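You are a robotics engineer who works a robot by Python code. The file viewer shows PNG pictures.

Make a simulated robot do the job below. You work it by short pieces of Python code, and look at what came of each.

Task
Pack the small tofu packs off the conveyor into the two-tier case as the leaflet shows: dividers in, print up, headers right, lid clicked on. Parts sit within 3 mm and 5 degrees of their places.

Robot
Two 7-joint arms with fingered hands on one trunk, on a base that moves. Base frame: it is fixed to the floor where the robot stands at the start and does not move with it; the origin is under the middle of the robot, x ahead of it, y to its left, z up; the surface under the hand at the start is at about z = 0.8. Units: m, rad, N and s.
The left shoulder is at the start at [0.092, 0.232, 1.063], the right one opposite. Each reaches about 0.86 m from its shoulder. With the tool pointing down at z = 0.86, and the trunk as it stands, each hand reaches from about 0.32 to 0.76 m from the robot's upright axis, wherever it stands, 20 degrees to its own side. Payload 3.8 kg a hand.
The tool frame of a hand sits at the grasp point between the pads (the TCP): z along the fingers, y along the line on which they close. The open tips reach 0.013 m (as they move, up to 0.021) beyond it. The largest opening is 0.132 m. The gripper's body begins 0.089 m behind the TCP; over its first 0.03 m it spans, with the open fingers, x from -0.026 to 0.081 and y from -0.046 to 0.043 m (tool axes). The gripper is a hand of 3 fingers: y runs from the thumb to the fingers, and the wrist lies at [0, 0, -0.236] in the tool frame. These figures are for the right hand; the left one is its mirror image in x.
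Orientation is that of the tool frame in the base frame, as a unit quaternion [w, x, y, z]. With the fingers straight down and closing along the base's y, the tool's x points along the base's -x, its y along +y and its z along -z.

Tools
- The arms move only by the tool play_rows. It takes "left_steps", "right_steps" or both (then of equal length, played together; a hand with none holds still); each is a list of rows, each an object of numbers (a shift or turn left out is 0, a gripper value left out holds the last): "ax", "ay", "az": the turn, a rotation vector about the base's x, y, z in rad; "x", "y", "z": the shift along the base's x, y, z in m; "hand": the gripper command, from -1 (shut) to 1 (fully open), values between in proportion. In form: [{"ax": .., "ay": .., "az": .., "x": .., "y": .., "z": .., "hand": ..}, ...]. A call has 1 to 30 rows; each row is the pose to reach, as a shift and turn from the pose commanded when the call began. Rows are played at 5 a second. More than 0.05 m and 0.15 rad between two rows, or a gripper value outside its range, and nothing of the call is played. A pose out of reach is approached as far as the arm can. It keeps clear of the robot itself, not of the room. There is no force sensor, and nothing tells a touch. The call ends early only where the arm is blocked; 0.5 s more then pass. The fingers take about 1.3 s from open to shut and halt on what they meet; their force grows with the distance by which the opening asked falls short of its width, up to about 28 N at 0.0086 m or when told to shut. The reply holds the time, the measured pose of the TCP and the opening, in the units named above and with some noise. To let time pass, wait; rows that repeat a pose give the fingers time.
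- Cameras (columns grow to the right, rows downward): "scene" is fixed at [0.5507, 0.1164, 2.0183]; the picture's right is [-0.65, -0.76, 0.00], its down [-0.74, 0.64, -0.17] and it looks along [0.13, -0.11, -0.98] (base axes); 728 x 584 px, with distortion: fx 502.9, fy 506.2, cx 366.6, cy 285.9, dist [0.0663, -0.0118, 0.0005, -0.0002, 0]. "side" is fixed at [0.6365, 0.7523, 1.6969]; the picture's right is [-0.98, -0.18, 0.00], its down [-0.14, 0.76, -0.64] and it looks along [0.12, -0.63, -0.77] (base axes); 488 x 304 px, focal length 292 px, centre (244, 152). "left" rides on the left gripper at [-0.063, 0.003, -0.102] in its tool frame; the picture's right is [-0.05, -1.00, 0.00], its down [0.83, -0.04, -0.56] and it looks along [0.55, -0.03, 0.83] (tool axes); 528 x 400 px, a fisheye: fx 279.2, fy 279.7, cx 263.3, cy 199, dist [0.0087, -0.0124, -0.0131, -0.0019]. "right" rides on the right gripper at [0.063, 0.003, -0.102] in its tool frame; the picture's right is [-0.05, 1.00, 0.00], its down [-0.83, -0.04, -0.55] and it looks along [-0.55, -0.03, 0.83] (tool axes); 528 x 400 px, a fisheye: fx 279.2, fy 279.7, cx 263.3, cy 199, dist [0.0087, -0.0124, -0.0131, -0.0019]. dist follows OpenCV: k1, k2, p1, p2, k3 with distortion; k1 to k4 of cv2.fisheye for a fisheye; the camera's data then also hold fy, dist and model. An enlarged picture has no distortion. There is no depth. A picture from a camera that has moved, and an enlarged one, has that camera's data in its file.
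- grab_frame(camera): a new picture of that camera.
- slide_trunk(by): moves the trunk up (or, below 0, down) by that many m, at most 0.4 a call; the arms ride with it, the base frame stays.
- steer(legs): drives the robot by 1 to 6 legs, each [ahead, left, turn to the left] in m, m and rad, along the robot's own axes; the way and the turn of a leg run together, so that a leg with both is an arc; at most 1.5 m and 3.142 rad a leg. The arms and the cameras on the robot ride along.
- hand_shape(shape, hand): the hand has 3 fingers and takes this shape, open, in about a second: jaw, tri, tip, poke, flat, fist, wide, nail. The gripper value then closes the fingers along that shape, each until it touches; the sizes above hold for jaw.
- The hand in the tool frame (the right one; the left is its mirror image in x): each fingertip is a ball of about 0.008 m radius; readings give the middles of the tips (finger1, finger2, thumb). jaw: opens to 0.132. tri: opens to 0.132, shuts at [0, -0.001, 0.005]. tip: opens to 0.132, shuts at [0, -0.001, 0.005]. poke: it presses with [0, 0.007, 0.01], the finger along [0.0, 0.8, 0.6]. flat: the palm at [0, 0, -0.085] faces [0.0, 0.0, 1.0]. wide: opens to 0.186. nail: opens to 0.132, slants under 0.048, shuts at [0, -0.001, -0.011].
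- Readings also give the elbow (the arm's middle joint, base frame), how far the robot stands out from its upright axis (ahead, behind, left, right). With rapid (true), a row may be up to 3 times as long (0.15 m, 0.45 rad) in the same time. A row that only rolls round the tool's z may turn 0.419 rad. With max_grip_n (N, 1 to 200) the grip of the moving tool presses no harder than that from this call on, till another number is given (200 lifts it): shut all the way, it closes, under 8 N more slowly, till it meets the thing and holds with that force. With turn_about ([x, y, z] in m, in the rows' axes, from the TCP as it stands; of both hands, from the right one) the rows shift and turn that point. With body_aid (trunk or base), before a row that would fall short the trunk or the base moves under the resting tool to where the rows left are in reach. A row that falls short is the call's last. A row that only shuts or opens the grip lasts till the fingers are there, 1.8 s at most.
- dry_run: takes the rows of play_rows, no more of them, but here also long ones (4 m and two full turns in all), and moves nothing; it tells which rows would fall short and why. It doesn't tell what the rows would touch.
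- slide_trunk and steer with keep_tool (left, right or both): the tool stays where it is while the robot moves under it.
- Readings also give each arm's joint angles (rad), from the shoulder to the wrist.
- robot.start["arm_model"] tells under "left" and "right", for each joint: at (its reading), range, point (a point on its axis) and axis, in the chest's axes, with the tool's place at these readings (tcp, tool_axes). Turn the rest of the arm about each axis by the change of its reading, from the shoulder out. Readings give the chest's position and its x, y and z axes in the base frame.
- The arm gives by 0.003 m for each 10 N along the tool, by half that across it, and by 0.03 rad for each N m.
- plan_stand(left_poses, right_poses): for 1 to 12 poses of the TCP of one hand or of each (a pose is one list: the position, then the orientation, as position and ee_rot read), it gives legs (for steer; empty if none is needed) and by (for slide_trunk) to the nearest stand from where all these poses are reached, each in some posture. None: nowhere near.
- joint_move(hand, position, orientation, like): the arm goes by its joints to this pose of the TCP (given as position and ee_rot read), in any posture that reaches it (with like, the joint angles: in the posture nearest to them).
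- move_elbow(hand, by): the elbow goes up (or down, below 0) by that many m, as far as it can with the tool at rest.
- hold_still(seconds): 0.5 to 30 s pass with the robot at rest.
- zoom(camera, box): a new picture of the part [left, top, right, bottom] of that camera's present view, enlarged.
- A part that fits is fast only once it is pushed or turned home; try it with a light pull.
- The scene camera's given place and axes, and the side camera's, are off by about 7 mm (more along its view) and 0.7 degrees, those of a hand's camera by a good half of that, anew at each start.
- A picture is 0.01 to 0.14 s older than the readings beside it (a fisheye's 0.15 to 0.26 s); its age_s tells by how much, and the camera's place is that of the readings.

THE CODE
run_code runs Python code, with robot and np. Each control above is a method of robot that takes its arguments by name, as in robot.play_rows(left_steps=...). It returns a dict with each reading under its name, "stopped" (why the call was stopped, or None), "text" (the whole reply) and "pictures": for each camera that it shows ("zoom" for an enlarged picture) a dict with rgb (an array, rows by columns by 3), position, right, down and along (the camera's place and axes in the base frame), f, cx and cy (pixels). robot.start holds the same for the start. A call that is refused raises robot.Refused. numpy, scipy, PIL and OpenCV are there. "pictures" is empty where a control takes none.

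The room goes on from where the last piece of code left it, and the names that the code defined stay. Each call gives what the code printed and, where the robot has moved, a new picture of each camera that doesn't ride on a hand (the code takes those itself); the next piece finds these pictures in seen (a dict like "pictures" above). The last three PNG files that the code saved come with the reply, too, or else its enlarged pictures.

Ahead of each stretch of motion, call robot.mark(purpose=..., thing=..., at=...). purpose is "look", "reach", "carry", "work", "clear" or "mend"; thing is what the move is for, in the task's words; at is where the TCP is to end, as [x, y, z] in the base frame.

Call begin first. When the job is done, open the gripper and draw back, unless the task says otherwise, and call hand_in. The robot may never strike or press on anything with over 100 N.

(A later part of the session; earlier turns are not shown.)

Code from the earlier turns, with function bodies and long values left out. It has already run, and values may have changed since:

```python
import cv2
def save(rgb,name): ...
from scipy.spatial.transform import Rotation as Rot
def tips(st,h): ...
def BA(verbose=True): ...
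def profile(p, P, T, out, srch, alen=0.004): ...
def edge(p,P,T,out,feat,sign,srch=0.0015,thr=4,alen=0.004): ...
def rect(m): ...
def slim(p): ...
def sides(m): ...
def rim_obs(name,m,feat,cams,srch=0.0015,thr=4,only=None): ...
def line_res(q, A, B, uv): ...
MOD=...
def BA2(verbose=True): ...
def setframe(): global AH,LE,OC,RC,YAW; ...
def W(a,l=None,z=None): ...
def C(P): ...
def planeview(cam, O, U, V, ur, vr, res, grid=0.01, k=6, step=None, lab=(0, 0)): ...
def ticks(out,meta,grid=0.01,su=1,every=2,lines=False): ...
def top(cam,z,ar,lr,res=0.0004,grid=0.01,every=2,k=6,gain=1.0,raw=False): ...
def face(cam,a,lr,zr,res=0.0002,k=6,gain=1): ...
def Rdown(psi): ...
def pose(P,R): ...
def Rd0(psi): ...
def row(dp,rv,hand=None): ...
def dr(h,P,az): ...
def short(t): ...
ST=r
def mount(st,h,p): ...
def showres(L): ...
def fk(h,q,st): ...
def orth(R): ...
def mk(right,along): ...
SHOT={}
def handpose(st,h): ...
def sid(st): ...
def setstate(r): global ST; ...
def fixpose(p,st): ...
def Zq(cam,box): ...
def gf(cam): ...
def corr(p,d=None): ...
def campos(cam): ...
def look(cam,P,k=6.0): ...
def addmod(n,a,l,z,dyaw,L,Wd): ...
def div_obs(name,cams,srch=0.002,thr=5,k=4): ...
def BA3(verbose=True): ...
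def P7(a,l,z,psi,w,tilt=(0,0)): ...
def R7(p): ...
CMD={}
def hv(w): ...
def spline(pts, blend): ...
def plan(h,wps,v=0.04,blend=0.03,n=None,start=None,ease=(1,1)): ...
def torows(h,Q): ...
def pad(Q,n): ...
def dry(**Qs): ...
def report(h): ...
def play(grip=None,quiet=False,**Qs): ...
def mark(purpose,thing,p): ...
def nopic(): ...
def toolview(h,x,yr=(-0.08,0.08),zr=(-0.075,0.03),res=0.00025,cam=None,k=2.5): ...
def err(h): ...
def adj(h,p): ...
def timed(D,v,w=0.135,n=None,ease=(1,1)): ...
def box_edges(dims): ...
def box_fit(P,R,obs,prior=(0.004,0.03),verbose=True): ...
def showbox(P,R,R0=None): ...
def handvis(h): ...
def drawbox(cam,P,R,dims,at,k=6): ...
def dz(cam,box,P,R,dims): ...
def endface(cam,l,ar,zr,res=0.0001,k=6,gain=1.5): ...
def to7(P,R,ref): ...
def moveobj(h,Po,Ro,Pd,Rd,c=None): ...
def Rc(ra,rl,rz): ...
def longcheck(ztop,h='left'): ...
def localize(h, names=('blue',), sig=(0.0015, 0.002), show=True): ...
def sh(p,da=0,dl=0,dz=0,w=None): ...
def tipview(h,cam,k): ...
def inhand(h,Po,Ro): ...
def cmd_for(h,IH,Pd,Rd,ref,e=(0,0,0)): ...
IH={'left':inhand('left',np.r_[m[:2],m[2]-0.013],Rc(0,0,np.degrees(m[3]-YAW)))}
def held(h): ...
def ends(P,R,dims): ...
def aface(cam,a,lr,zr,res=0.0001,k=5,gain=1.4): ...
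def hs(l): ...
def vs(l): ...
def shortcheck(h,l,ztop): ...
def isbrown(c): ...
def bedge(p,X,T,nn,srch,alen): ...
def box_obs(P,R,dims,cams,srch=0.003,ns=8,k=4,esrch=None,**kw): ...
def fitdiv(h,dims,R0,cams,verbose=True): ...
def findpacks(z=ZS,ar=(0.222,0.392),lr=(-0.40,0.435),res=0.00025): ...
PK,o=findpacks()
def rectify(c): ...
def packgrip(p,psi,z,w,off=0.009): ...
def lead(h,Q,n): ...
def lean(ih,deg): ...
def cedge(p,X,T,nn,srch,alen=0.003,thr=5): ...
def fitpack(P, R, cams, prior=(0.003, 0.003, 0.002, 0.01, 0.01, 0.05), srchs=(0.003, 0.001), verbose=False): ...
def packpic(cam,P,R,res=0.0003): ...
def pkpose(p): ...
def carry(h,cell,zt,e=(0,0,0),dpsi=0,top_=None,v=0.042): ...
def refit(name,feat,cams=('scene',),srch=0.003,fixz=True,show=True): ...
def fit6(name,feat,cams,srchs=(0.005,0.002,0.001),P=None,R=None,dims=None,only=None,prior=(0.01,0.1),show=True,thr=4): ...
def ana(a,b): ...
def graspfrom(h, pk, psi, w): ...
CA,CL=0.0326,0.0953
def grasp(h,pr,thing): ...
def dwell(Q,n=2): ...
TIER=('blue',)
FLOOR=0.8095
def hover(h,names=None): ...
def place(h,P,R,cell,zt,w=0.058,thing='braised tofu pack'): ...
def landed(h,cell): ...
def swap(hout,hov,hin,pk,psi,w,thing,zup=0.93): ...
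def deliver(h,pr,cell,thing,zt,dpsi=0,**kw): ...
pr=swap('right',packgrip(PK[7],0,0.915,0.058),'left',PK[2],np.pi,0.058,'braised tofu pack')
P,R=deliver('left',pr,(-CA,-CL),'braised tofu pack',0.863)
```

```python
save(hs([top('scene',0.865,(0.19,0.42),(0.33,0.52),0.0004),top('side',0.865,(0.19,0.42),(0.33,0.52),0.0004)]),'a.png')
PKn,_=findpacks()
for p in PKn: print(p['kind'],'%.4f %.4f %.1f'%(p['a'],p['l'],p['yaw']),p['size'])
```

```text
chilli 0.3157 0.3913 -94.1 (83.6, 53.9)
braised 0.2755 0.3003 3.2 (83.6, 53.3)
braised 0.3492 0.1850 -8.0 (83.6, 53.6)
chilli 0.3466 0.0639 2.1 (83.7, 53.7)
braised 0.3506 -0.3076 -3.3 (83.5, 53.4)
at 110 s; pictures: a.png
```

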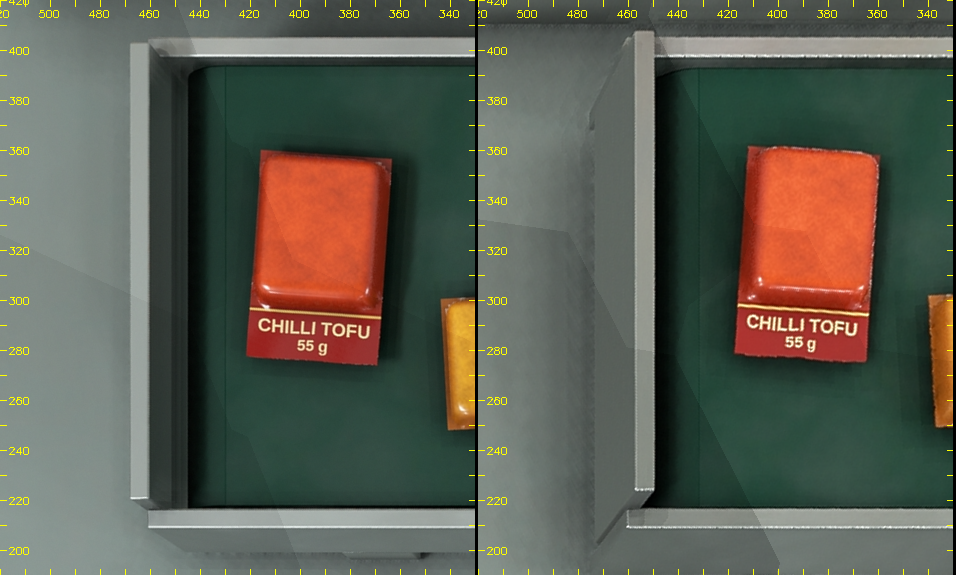

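```python
PK[0].update(a=0.3150,l=0.3910,yaw=-94.0)
pr=swap('left',packgrip(PK[0],np.pi,0.915,0.058),'right',PK[7],0,0.058,'braised tofu pack')
P,R=deliver('right',pr,(-CA,CL),'braised tofu pack',0.863)
save(hs([gf('right')['rgb'],packpic('right',P,R),packpic('scene',P,R)]),'a.png')
```

```text
pack 20 edges med 0.03 centre [ 0.2632 -0.0692  0.8709] rot about a,l,z (deg) [-0.09 -0.04  5.23]
grasp move [ -0.8   0.4 -38.3] -0.17
17 ok
left t 113.9 fk [0.3242 0.3891 0.9131] psi 86.00 fk-cmd [ 0.2 -1.3 -1.9] [ 0.8  3.  -1.2] read-fk [ 0.4 -1.2  1. ] [-1.2  0.9 -0.2] w 0.0567 q [2.108, 1.161, -1.464, 0.88, -1.377, 1.658, -1.459]
right t 113.9 fk [ 0.2636 -0.0584  0.8769] psi 5.27 fk-cmd [0.4 0.6 0.2] [-3.9 -2.3  1.3] read-fk [-0.6  0.2 -0. ] [-0.   0.1 -0.1] w 0.0578 q [2.238, 0.778, -1.55, 1.319, 1.838, -1.489, 0.913]
pack 20 edges med 0.03 centre [ 0.2627 -0.0689  0.8712] rot about a,l,z (deg) [-0.16 -0.09  5.19]
before closing [-0.0103 -0.002   0.0057]
pack 20 edges med 0.03 centre [ 0.2629 -0.0688  0.871 ] rot about a,l,z (deg) [-0.19 -0.13  5.22]
width 0.0457 in hand [-0.0102 -0.0017  0.006 ]
14 ok
right t 118.0 fk [-0.0322  0.1064  0.8636] psi 0.13 fk-cmd [-1.3  1.   0.7] [-1.2 -2.2  0.8] read-fk [ 0.2 -2.4  0.1] [-0.6 -1.2 -1. ] w 0.045 q [2.454, 0.421, -1.515, 1.962, 1.864, -1.276, 2.007]
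loc right 12 edges [('blue', 'F'), ('blue', 'N'), ('blue', 'R')] med mm 0.03 vis-fk [ 0.5  0.3 -0.8] [0.5 0.1 1. ] hand [-0.0317  0.1068  0.8628]
pack 20 edges med 0.08 centre [-0.0322  0.0969  0.8573] rot about a,l,z (deg) [-0.01 -0.11  0.33]
slip [ 0.2  1.3 -0.5]
at 118 s; pictures: scene, side, a.png
```

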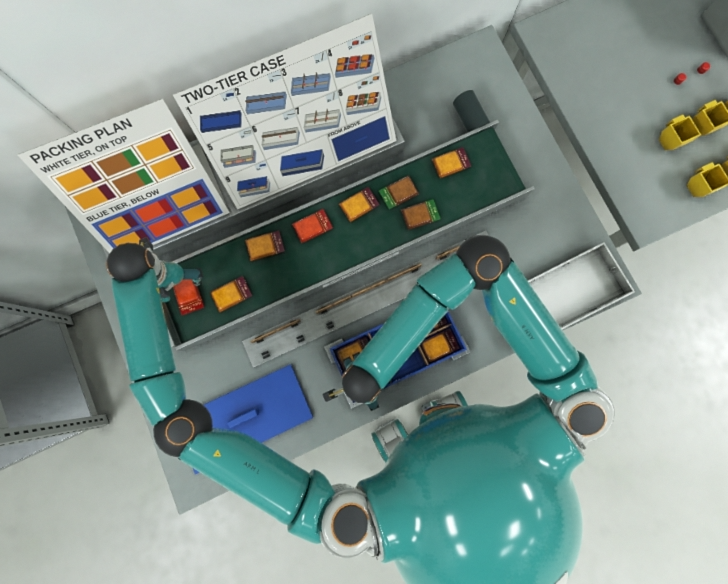

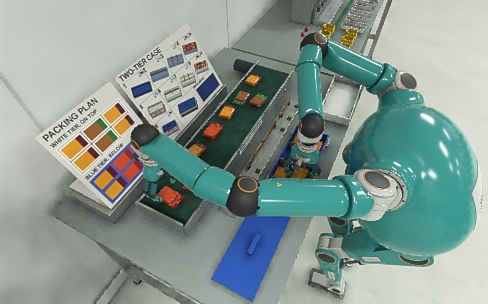

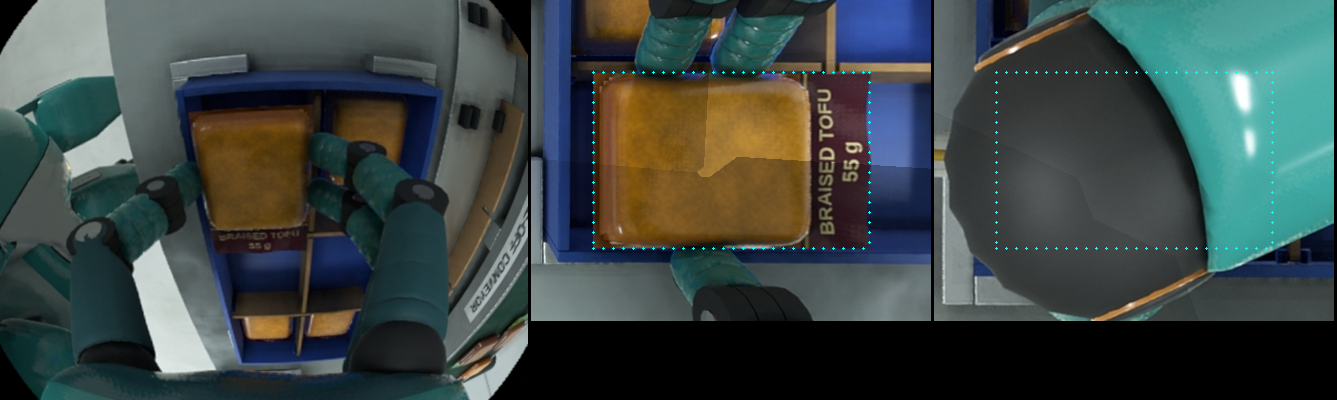

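```python
place('right',P,R,(-CA+0.0004,CL),0.857)
save(hs([landed('right',(-CA,CL))]),'a.png')
m=C(MOD['white2'][:3]); dy=MOD['white2'][3]-YAW; print(m,np.degrees(dy))
c=CMD['right']
for tilt in(0,):
    Q=plan('right',[sh(c,dz=0.07),P7(0.03,-0.2,0.93,0,0.132),P7(m[0],m[1],0.93,dy,0.132),P7(m[0],m[1],0.825,dy,0.132),P7(m[0],m[1],0.90,dy,0.132),P7(0.03,-0.2,0.90,0,0.132),P7(0,0,0.90,0,0.132),P7(0,0,0.86,0,0.132)],v=0.06,blend=0.005); print(len(Q),dry(right=Q))
```

```text
right t 119.5 fk [-0.0316  0.1058  0.8578] psi -0.20 fk-cmd [-0.8  1.9  0.6] [-0.6 -0.7 -3.3] read-fk [-0.8 -1.1 -0.4] [-1.2 -2.7  1.6] w 0.057 q [2.445, 0.419, -1.525, 1.965, 1.852, -1.267, 2.019]
loc right 12 edges [('blue', 'F'), ('blue', 'N'), ('blue', 'R')] med mm 0.02 vis-fk [ 0.9 -0.2 -0.5] [ 0.4 -0.6  2.8] hand [-0.0308  0.1057  0.8573]
[-0.0485 -0.4152  0.8431] 2.1575157786609305
22 ok
at 120 s; pictures: scene, side, a.png
```

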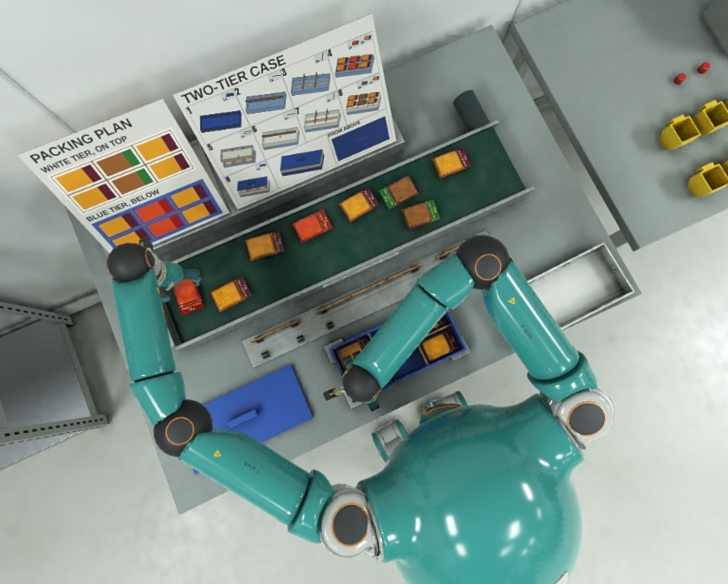

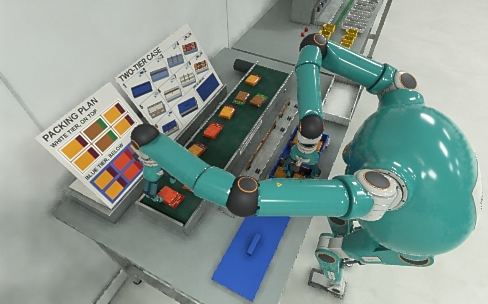

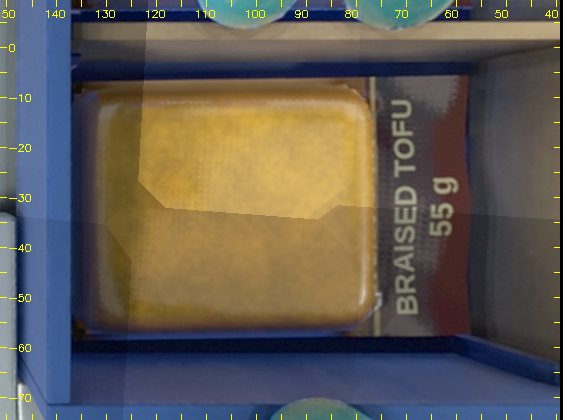

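```python
g,pr=graspfrom('left',PK[0],np.pi,0.058)
c=CMD['right'].copy(); hovW=P7(m[0],m[1],0.915,dy,0.132)
QR=plan('right',[sh(c,dz=0.07),P7(0.03,-0.2,0.935,0,0.10),hovW],v=0.045,blend=[0.03,0.12],ease=(1,1))
QL=dwell(lead('left',plan('left',[g],v=0.016,ease=(1,2)),len(QR)-1),1)
d=dry(left=QL,right=QR); print(len(QR),d); assert d=='ok'
mark('reach','chilli tofu pack',g); play(left=QL,right=QR)
P,R=fitpack(*pr,['left']); print('before closing',inhand('left',P,R)[0]); pr=(P,R)
save(top('scene',FLOOR+0.01,(-0.072,0.072),(-0.15,0.15),0.00022,0.005,2,gain=1.5),'a.png')
```

```text
pack 20 edges med 0.03 centre [0.3144 0.39   0.8714] rot about a,l,z (deg) [ -0.05   0.02 -94.05]
grasp move [ -1.6  -0.1 -33.5] -0.01
15 ok
left t 123.0 fk [0.3222 0.3904 0.8822] psi 85.99 fk-cmd [-0.1  0.1  0.7] [2.9 0.3 2. ] read-fk [ 1.5 -0.5  0.2] [-0.9 -0.1 -2.7] w 0.0567 q [2.075, 1.18, -1.506, 0.935, -1.353, 1.583, -1.436]
right t 123.0 fk [-0.052  -0.4162  0.9152] psi 2.16 fk-cmd [-3.5 -1.   0.2] [ 0.1 -4.  -1.3] read-fk [1.1 0.7 0.7] [0.3 1.2 0. ] w 0.1313 q [2.224, 2.412, -1.489, 2.433, 1.918, -1.649, 0.478]
pack 20 edges med 0.03 centre [0.314  0.3897 0.8718] rot about a,l,z (deg) [ -0.04  -0.02 -93.95]
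before closing [ 0.0081 -0.0013  0.0104]
at 123 s; pictures: scene, side, a.png
```

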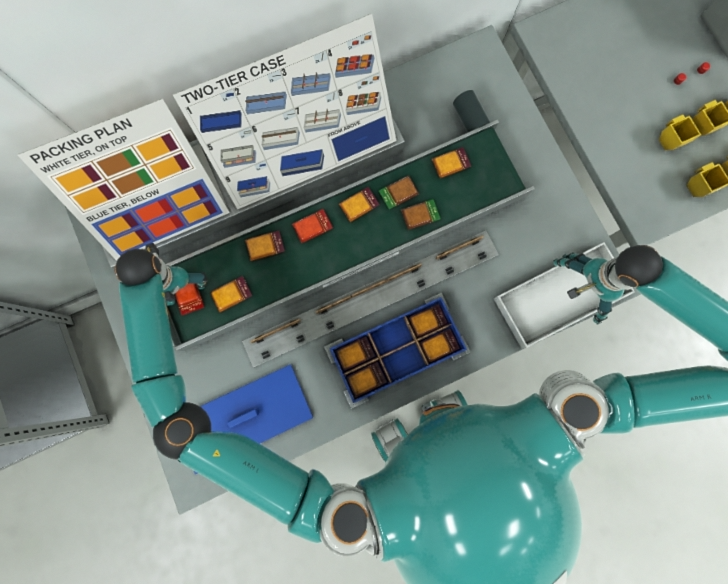

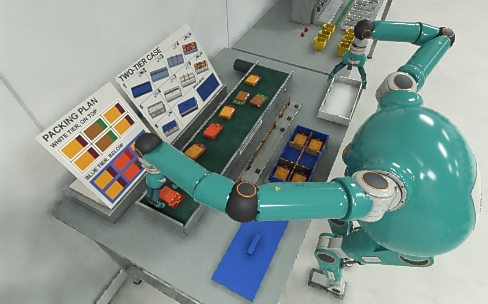

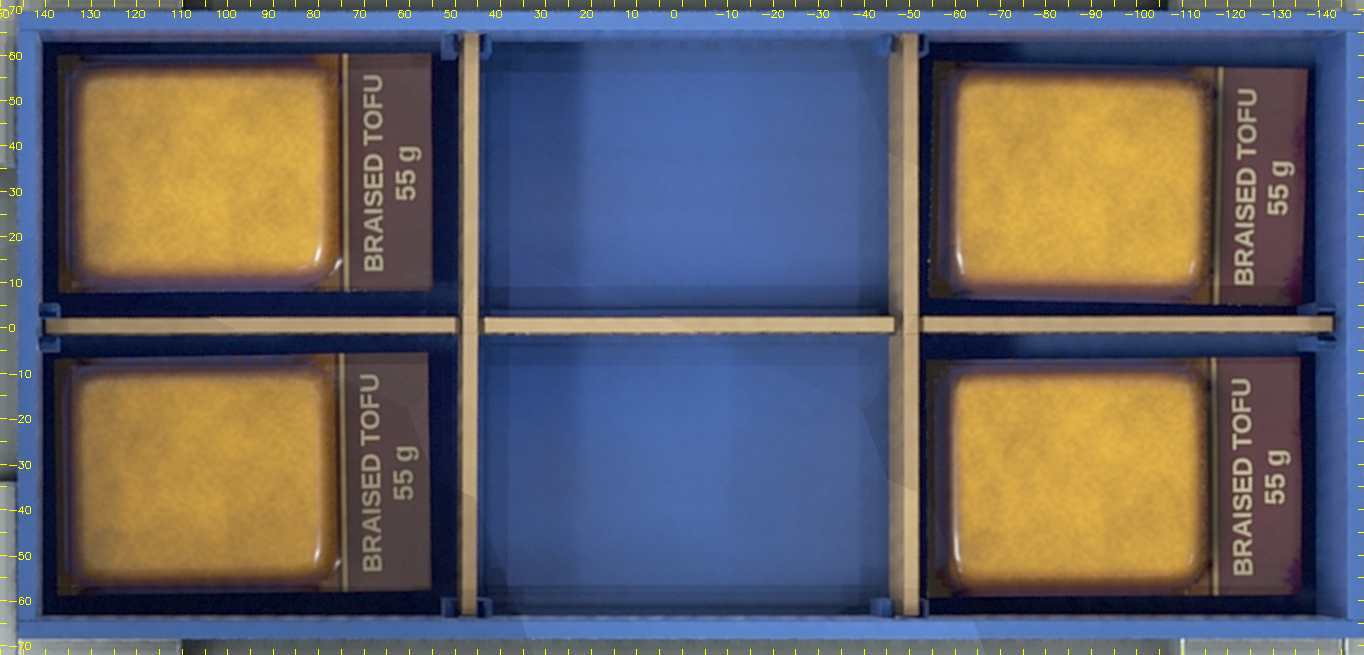

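```python
def grasp(h,pr,thing):
    ih=inhand(h,*pr)[0]; c=CMD[h].copy(); rows=[]
    if ih[2]>0.0095: c=sh(c,dz=0.008-ih[2]); rows=[c]
    c=sh(c,w=0); mark('reach',thing,c); play(**{h:np.array(rows+[c])},grip=7,quiet=True)
    P,R=fitpack(*pr,[h],srchs=(0.003,0.0008)); IH[h]=inhand(h,P,R); print('width',ST[h+'_gripper_width'],'in hand',IH[h][0])
    assert 0.042<ST[h+'_gripper_width']<0.051
P,R=deliver('left',pr,(-CA,0),'chilli tofu pack',0.863,dpsi=np.radians(94),top_=0.925)
save(hs([gf('left')['rgb'],packpic('left',P,R),packpic('scene',P,R)]),'a.png')
```

```text
pack 20 edges med 0.03 centre [0.3137 0.3898 0.8719] rot about a,l,z (deg) [ -0.02  -0.03 -93.95]
width 0.0451 in hand [ 0.0083 -0.001   0.0076]
19 ok
left t 128.2 fk [-0.0359  0.0085  0.8604] psi 180.01 fk-cmd [-2.3  0.2 -2.6] [-1.2  2.2 -1.6] read-fk [0.8 0.  2.3] [ 0.1 -1.3  0.6] w 0.0448 q [2.464, 0.761, -1.593, 2.325, -1.302, 1.196, 1.998]
loc left 15 edges [('blue', 'F'), ('blue', 'N'), ('blue', 'R')] med mm 0.03 vis-fk [ 0.7  0.4 -0.3] [-0.1 -1.9  2. ] hand [-0.0352  0.0089  0.8601]
pack 20 edges med 0.07 centre [-0.0336  0.0013  0.8546] rot about a,l,z (deg) [ 1.19  0.   -0.21]
slip [-0.8 -0.6 -2.1]
at 128 s; pictures: scene, side, a.png
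```

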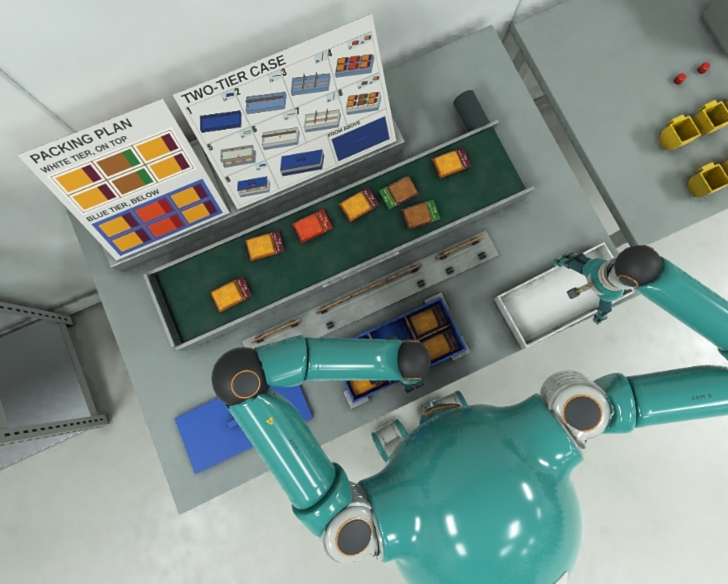

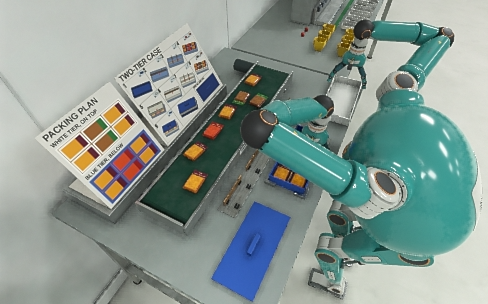

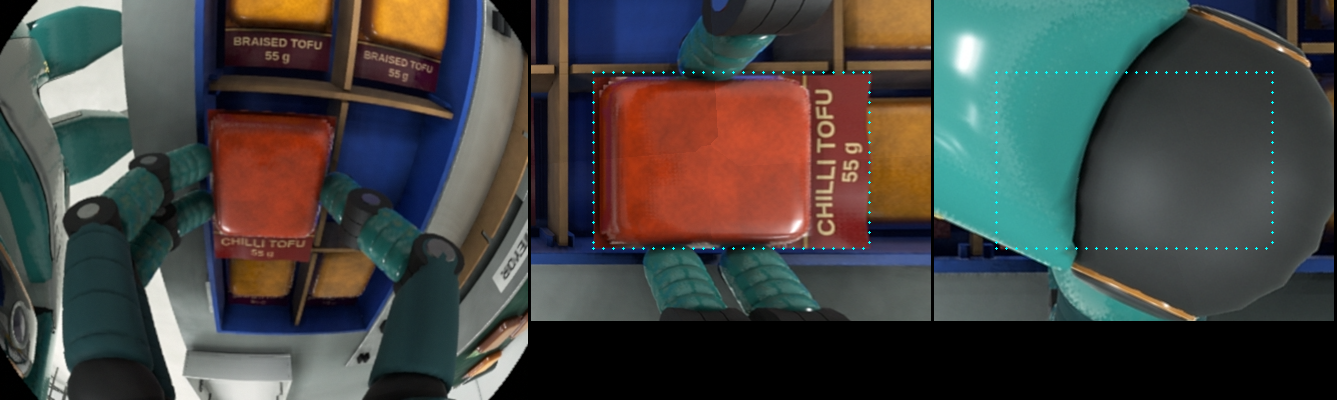

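```python
Ph,Rh=handvis('left'); P=Ph+Rh@np.array([0.0082,-0.0011,0.0076]); R=Rc(0,0,-0.1); print(C(P))
def hover(h,names=None):
    L=localize(h,names or TIER,sig=(0.002,0.002))
    P0,R0=held(h); showbox(P0,R0); P,R=fitpack(P0,R0,[h],prior=(0.001,0.001,0.0005,0.004,0.004,0.01),srchs=(0.0007,)); ih=inhand(h,P,R); print('slip',np.round((ih[0]-IH[h][0])*1000,1))
    return (P+P0)/2,R
place('left',P,R,(-CA,0),0.857,thing='chilli tofu pack')
save(hs([landed('left',(-CA,0))]),'a.png')
```

```text
[-0.0341  0.0007  0.8525]
left t 129.7 fk [-0.0338  0.0081  0.8584] psi 180.11 fk-cmd [-1.7  0.5 -1.5] [-0.9  1.3 -3.2] read-fk [ 1.3 -0.3  0.5] [-0.3 -0.4  0.5] w 0.0569 q [2.459, 0.759, -1.597, 2.32, -1.309, 1.196, 1.995]
loc left 15 edges [('blue', 'F'), ('blue', 'N'), ('blue', 'R')] med mm 0.03 vis-fk [ 0.7 -0.2 -0.1] [-0.8 -1.3  0.7] hand [-0.0332  0.0079  0.8583]
at 130 s; pictures: scene, side, a.png
```

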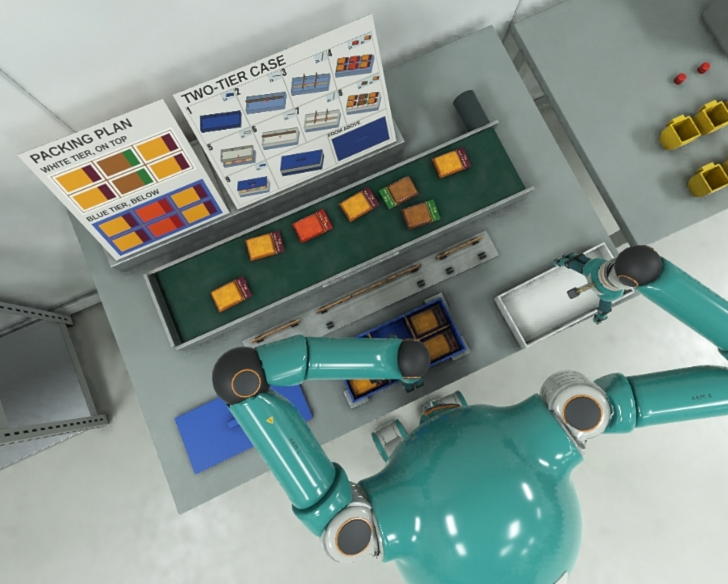

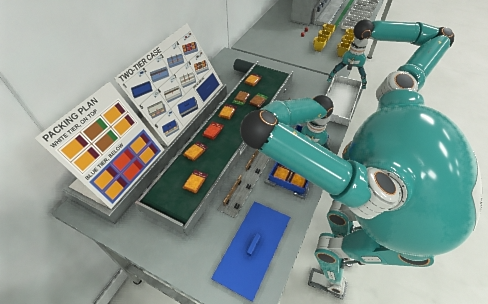

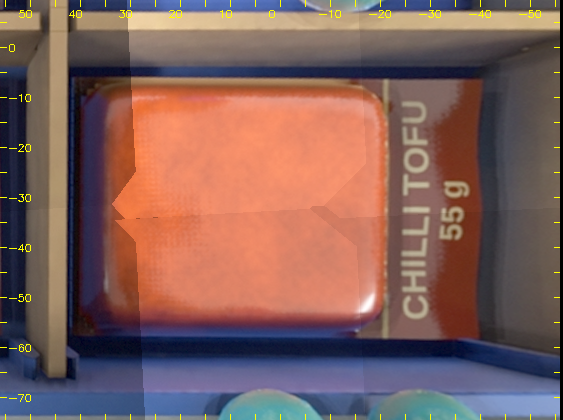

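```python
def goto_pack(h,pk,psi,w,thing,zup=0.925,via=None):
    g=packgrip(pk,psi,0.8792,w,0.008); c=CMD[h].copy(); up=c.copy(); up[2]=max(zup,c[2]+0.04); ov=g.copy(); ov[2]=0.922
    Q=dwell(plan(h,[up]+(via or [])+[ov,g],v=0.04,blend=0.025,ease=(1,2)),1); d=dry(**{h:Q}); print(len(Q),d); assert d=='ok'
    mark('reach',thing,g); play(**{h:Q})
    P,R=fitpack(*pkpose(pk),[h],srchs=(0.004,0.0012)); ih=inhand(h,P,R)[0]; print('before closing',ih)
    assert abs(ih[1])<0.0035 and 0.0045<ih[2]<0.012
    return P,R
PK[5].update(a=0.3459,l=0.0639,yaw=2.1)
pr=goto_pack('left',PK[5],np.pi,0.060,'chilli tofu pack')
P,R=deliver('left',pr,(CA,0),'chilli tofu pack',0.863)
save(hs([gf('left')['rgb'],packpic('left',P,R),packpic('scene',P,R)]),'a.png')
```

```text
15 ok
left t 132.8 fk [0.345  0.0736 0.8801] psi 182.10 fk-cmd [-0.6  1.7  0.9] [ 4.  -0.7 -3.2] read-fk [-0.3 -0.9 -0.2] [ 0.4 -0.  -1.4] w 0.0584 q [2.236, 0.545, -1.593, 0.71, -1.264, 1.56, 0.656]
pack 20 edges med 0.03 centre [0.3468 0.0635 0.8685] rot about a,l,z (deg) [ 0.06 -0.04  2.03]
before closing [ 0.0102 -0.0014  0.0115]
pack 20 edges med 0.02 centre [0.347  0.0621 0.8715] rot about a,l,z (deg) [-0.   -0.07  1.74]
width 0.0457 in hand [ 0.0095 -0.0011  0.0051]
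14 ok
left t 137.0 fk [0.0324 0.0086 0.863 ] psi 180.08 fk-cmd [ 0.9 -0.9 -0. ] [ 2.7 -0.4  0.7] read-fk [ 0.1  1.2 -0.7] [ 0.2  0.6 -0. ] w 0.0455 q [2.416, 0.813, -1.602, 2.145, -1.288, 1.271, 1.77]
loc left 12 edges [('blue', 'F'), ('blue', 'N'), ('blue', 'R')] med mm 0.02 vis-fk [-0.8  1.3 -1.4] [-0.1 -0.1  1.5] hand [0.0316 0.0099 0.8616]
centre [0.0327 0.0004 0.8564] rot about a,l,z (deg) [ 0.15 -0.03  0.12]
pack 20 edges med 0.04 centre [0.0326 0.0003 0.857 ] rot about a,l,z (deg) [ 0.03 -0.03  0.1 ]
slip [ 0.2  0.1 -0.5]
at 137 s; pictures: scene, side, a.png
```

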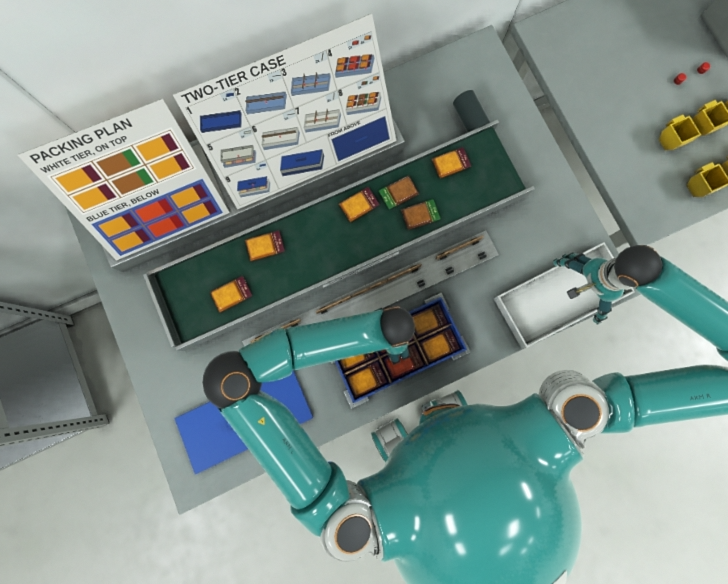

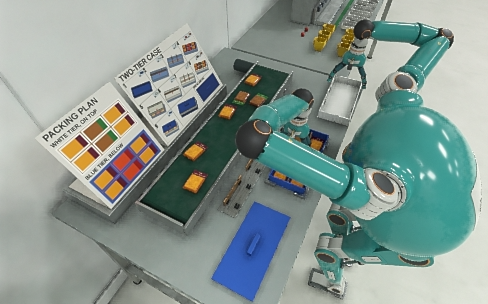

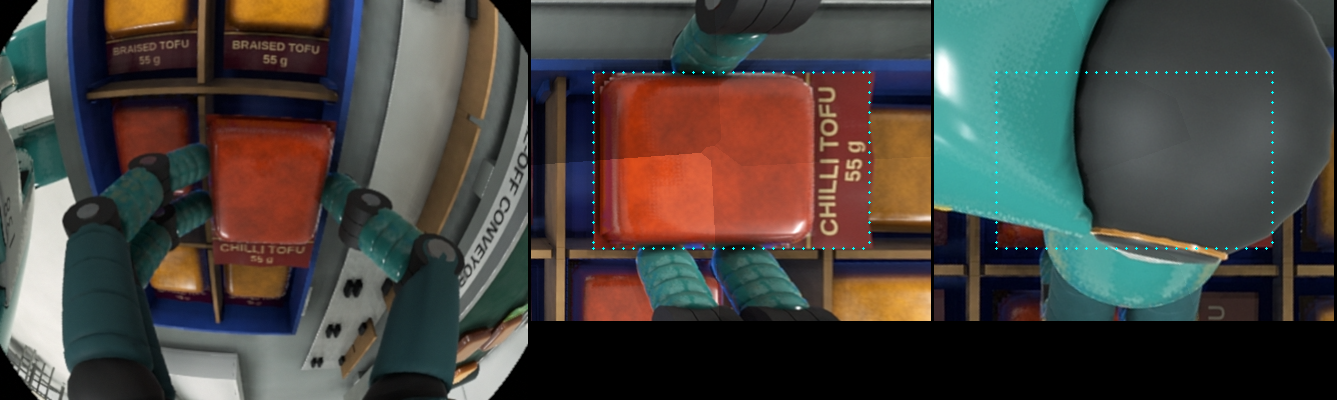

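```python
place('left',P,R,(CA-0.0003,0),0.857,thing='chilli tofu pack')
m=C(MOD['sLF'][:3]); print(m)
TILT=(0,-np.radians(8))
hovL=P7(m[0]-0.006,m[1]-0.028,0.882,0,0.016,TILT); print('wrist lean',RC.T@(-R7(hovL)[:,2]))
c=CMD['left'].copy()
mid=c+(hovL-c)*0.6; mid[2]=0.93; mid[6]=0.016
QL=plan('left',[sh(c,dz=0.06),mid,hovL],v=0.04,blend=[0.025,0.05],ease=(1,1)); d=dry(left=QL); print(len(QL),d); assert d=='ok'
mark('clear','chilli tofu pack',hovL); play(left=QL)
save(top('scene',FLOOR+0.009,(-0.072,0.072),(-0.15,0.15),0.00022,0.005,2,gain=1.5),'a.png')
refit('blue','blue',('scene',)); refit('white2','lum',('scene','side'))
```

```text
left t 138.5 fk [0.0309 0.0084 0.8585] psi 179.98 fk-cmd [-0.3 -0.8  0. ] [2.4 0.8 1.6] read-fk [-1.1 -0.1  0.6] [ 0.5 -0.6  0.8] w 0.0573 q [2.409, 0.808, -1.607, 2.15, -1.299, 1.264, 1.778]
[0.1615 0.2455 0.8308]
wrist lean [-0.1392 -0.      0.9903]
26 ok
left t 144.1 fk [0.1545 0.2185 0.8834] psi 0.00 fk-cmd [-1.   1.   1.4] [ 1.7 -0.4 -1.8] read-fk [ 2.   0.2 -1. ] [1.9 0.3 0.5] w 0.0163 q [2.065, 1.424, -1.356, 2.1, -1.475, 1.461, -2.0]
blue 22 [('scene', 'F'), ('scene', 'L'), ('scene', 'N'), ('scene', 'R')] [-0.0001 -0.      0.843 ] yaw 0.01 med 0.04
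white2 33 [('scene', 'F'), ('scene', 'N'), ('scene', 'R'), ('side', 'F'), ('side', 'N'), ('side', 'R')] [-0.0485 -0.415   0.8431] yaw 2.17 med 0.09
at 144 s; pictures: scene, side, a.png
```

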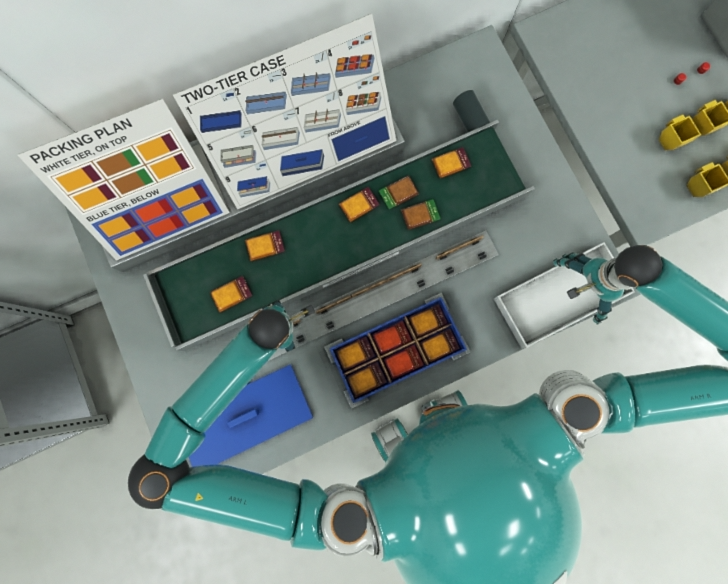

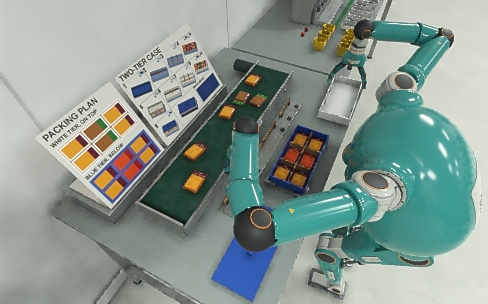

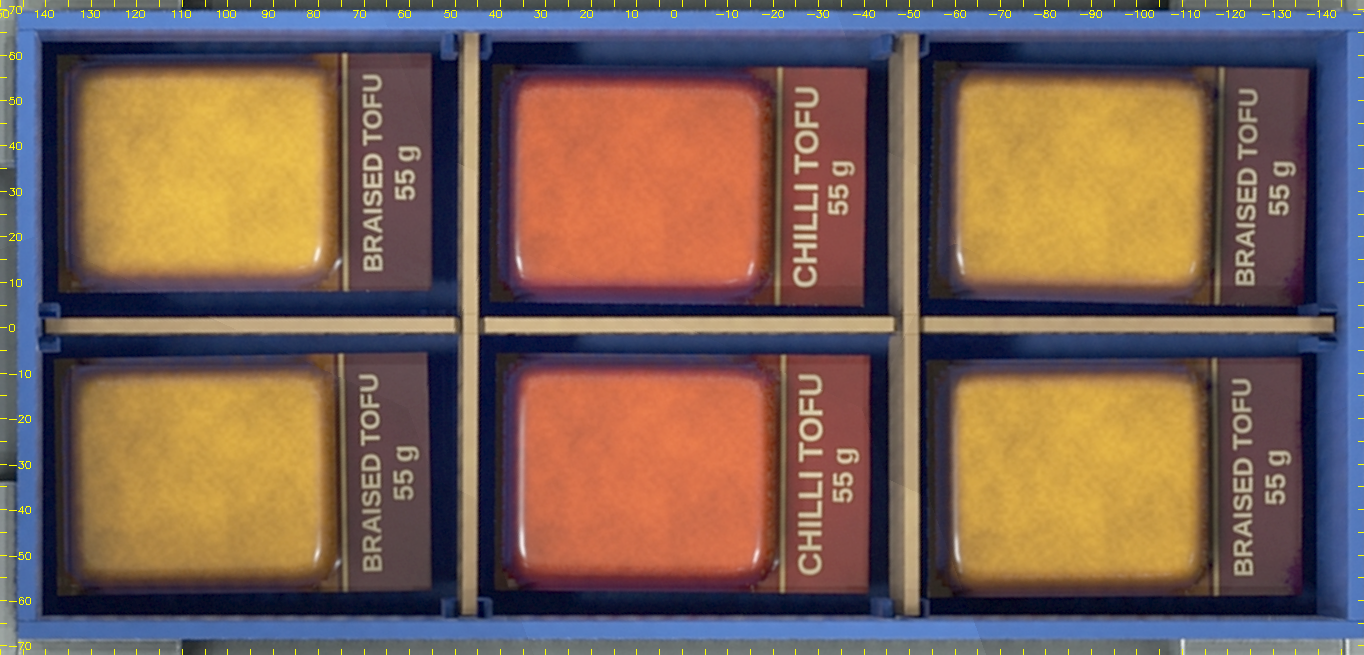

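```python
setframe()
m=C(MOD['white2'][:3]); dy=MOD['white2'][3]-YAW
mark('reach','white tier',P7(m[0],m[1],0.825,dy,0))
r=robot.hand_shape(shape='wide',hand='right'); setstate(r); report('right'); print(ST['right_fingertips'],ST['right_shape'])
L=localize('right',('white2',),sig=(0.003,0.002))
save(hs([gf('right')['rgb'],cv2.resize(look('side',W(m[0],m[1]+0.05,0.86))['rgb'],None,fx=1.4,fy=1.4,interpolation=cv2.INTER_CUBIC)]),'a.png')
```

```text
right t 145.0 fk [-0.0519 -0.4164  0.9166] psi 2.15 fk-cmd [-3.4 -1.2  1.6] [-1.2 -4.8 -2.9] read-fk [ 1.2  1.2 -0.5] [-1.1  1.5  1.7] w 0.1856 q [2.257, 2.409, -1.511, 2.433, 1.911, -1.665, 0.487]
[[0.012, 0.1017, -0.0118], [-0.0122, 0.1013, -0.0121], [0.0, -0.1021, -0.015]] wide
loc right 11 edges [('white2', 'F'), ('white2', 'N'), ('white2', 'R')] med mm 0.04 vis-fk [ 2.2  0.4 -1.3] [0.  0.8 1.6] hand [-0.0497 -0.416   0.9152]
at 145 s; pictures: scene, side, a.png
```

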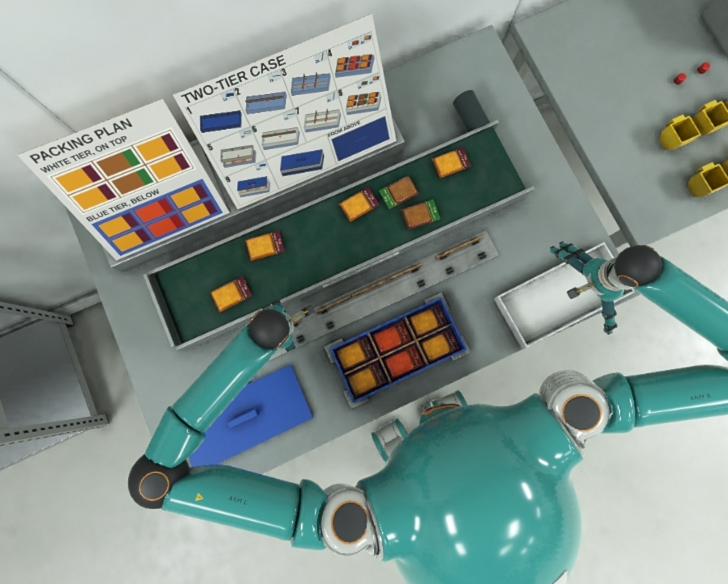

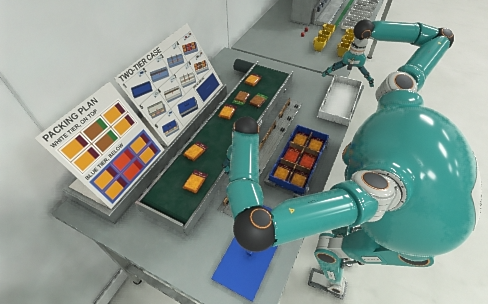

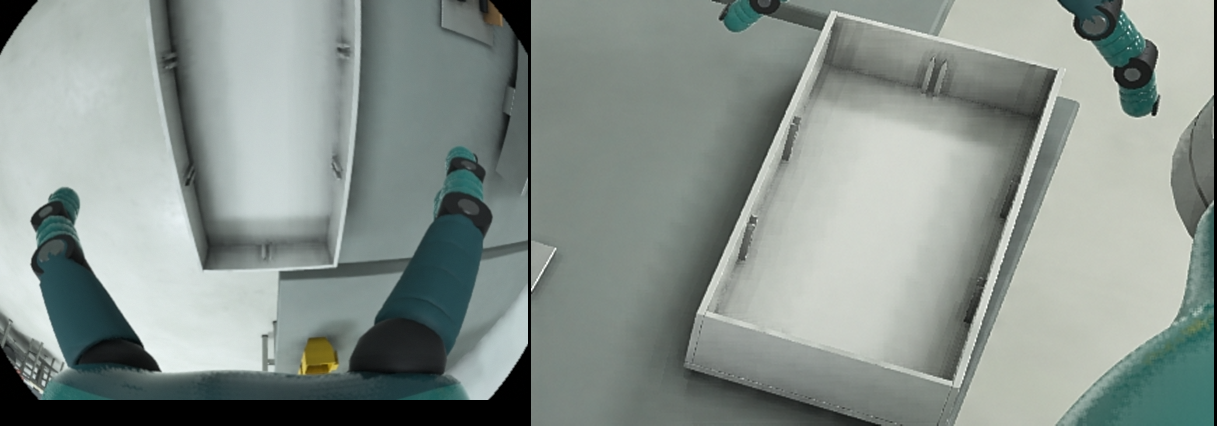

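```python
WMAX={'left':0.132,'right':0.186}
def torows(h,Q):
    c=CMD[h]; R0=R7(c); out=[]
    for q in Q:
        rv=Rot.from_matrix(R7(q)@R0.T).as_rotvec(); dz=q[3]-c[3]; a=np.linalg.norm(rv)
        if abs(dz)>2.5 and rv[2]*dz<0: rv=rv/a*(a-2*np.pi)
        out.append(row(q[:3]-c[:3],rv,float(np.clip(2*q[6]/WMAX[h]-1,-1,1))))
    return out
CMD['right'][6]=0.186
Ph,Rh=handvis('right'); g=CMD['right'].copy(); g[:3]+=W(m[0],m[1],0.829)-Ph; g[6]=0.168
g[3]+=YAW+dy-np.arctan2(Rh[1,1],Rh[0,1])
Q=plan('right',[g],v=0.025,ease=(1,2)); d=dry(right=Q); print(len(Q),d); assert d=='ok'
mark('reach','white tier',g); play(right=np.vstack([Q,[sh(g,w=0)]]),grip=7)
print(ST['right_fingertips'])
L=localize('right',('white2',),sig=(0.003,0.002)); refit('white2','lum',('scene','side'))
save(hs([gf('right')['rgb'],cv2.resize(look('side',W(m[0],m[1]+0.05,0.84))['rgb'],None,fx=1.4,fy=1.4,interpolation=cv2.INTER_CUBIC)]),'a.png')
```

```text
6 ok
right t 148.6 fk [-0.0482 -0.413   0.8306] psi 2.24 fk-cmd [-0.9  1.2  1.9] [-0.6  0.9 -1.9] read-fk [ 1.1  0.  -0.3] [-0.6 -2.5 -1. ] w 0.1282 q [2.096, 2.368, -1.745, 2.491, 1.672, -1.358, 0.51]
[[0.011, 0.0729, 0.0047], [-0.0123, 0.0729, 0.0048], [-0.0002, -0.0793, 0.0008]]
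loc right 9 edges [('white2', 'F'), ('white2', 'N'), ('white2', 'R')] med mm 0.02 vis-fk [1.2 4.6 1.1] [ 0.6 -0.  -0.3] hand [-0.047  -0.4084  0.8318]
white2 23 [('scene', 'F'), ('scene', 'N'), ('scene', 'R'), ('side', 'F'), ('side', 'N'), ('side', 'R')] [-0.0485 -0.4152  0.8431] yaw 2.14 med 0.07
at 149 s; pictures: scene, side, a.png
```

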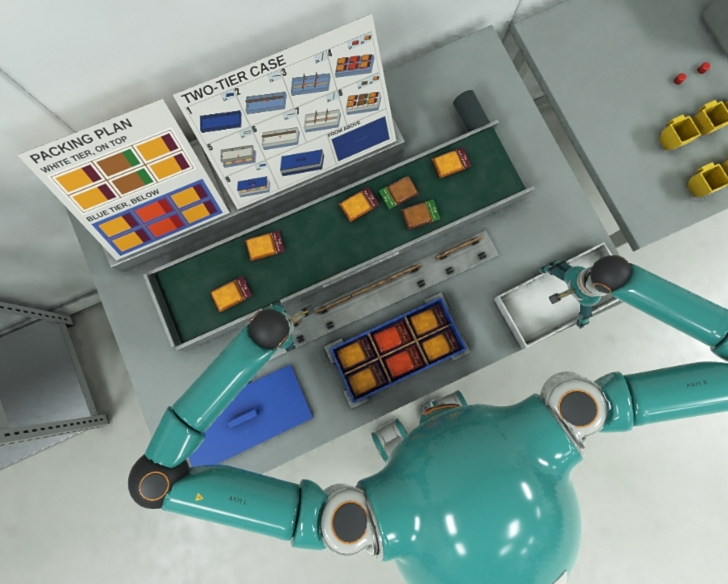

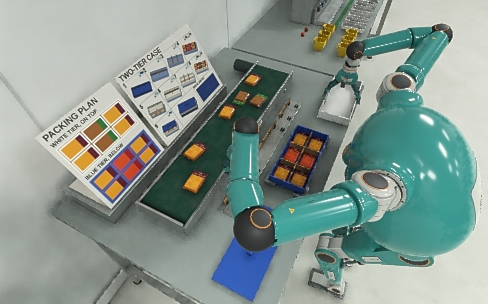

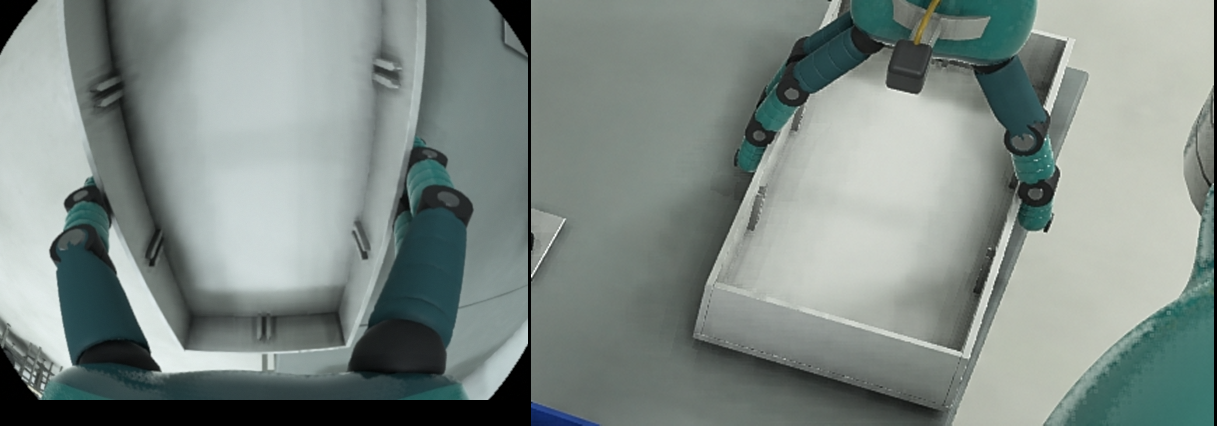

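```python
SHOT[('right',sid(ST))]=np.zeros(6)
Ph,Rh=handpose(ST,'right'); Ph=Ph+0.0012*AH
mw=MOD['white2']; Rw=Rot.from_rotvec([0,0,mw[3]]).as_matrix(); IH['right']=(Rh.T@(mw[:3]-Ph),Rh.T@Rw); print(IH['right'][0])
c=CMD['right'].copy()
t=cmd_for('right',IH['right'],W(0,0,0.843+0.042+0.012),RC,c); up=sh(c,0.004,0,0.062); via=t.copy(); via[:3]=W(0.055,-0.22,up[2]); ov=t.copy(); ov[2]=up[2]
Q=np.vstack([[c],dwell(plan('right',[up,via,ov,t],v=0.035,blend=[0.02,0.1,0.01],ease=(1,2)))]); d=dry(right=Q); print(len(Q),d); assert d=='ok'
mark('carry','white tier',t); play(right=Q,grip=28); print(ST['right_fingertips'])
Ph,Rh=handpose(ST,'right'); P=Ph+Rh@IH['right'][0]; R=Rh@IH['right'][1]; showbox(P,R)
save(hs([gf('right')['rgb'],cv2.resize(look('side',W(0,0.03,0.865))['rgb'],None,fx=1.6,fy=1.6,interpolation=cv2.INTER_CUBIC)]),'a.png')
save(top('scene',0.897,(-0.09,0.09),(-0.17,0.17),0.0003,0.005,2),'b.png')
```

```text
[-0.0022 -0.0016 -0.0125]
20 ok
right t 152.8 fk [0.0017 0.0021 0.8842] psi -0.01 fk-cmd [ 0.1 -0.  -0.2] [-3.1  1.2 -1.2] read-fk [-0.6  0.3  0.7] [ 0.4  0.3 -1.2] w 0.1278 q [2.395, 0.777, -1.494, 2.192, 1.874, -1.332, 1.888]
[[0.0115, 0.0721, 0.0056], [-0.0124, 0.0716, 0.0046], [-0.0002, -0.0762, 0.0035]]
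centre [0.0001 0.     0.8968] rot about a,l,z (deg) [-0.18  0.07 -0.07]
at 153 s; pictures: scene, side, a.png, b.png
```

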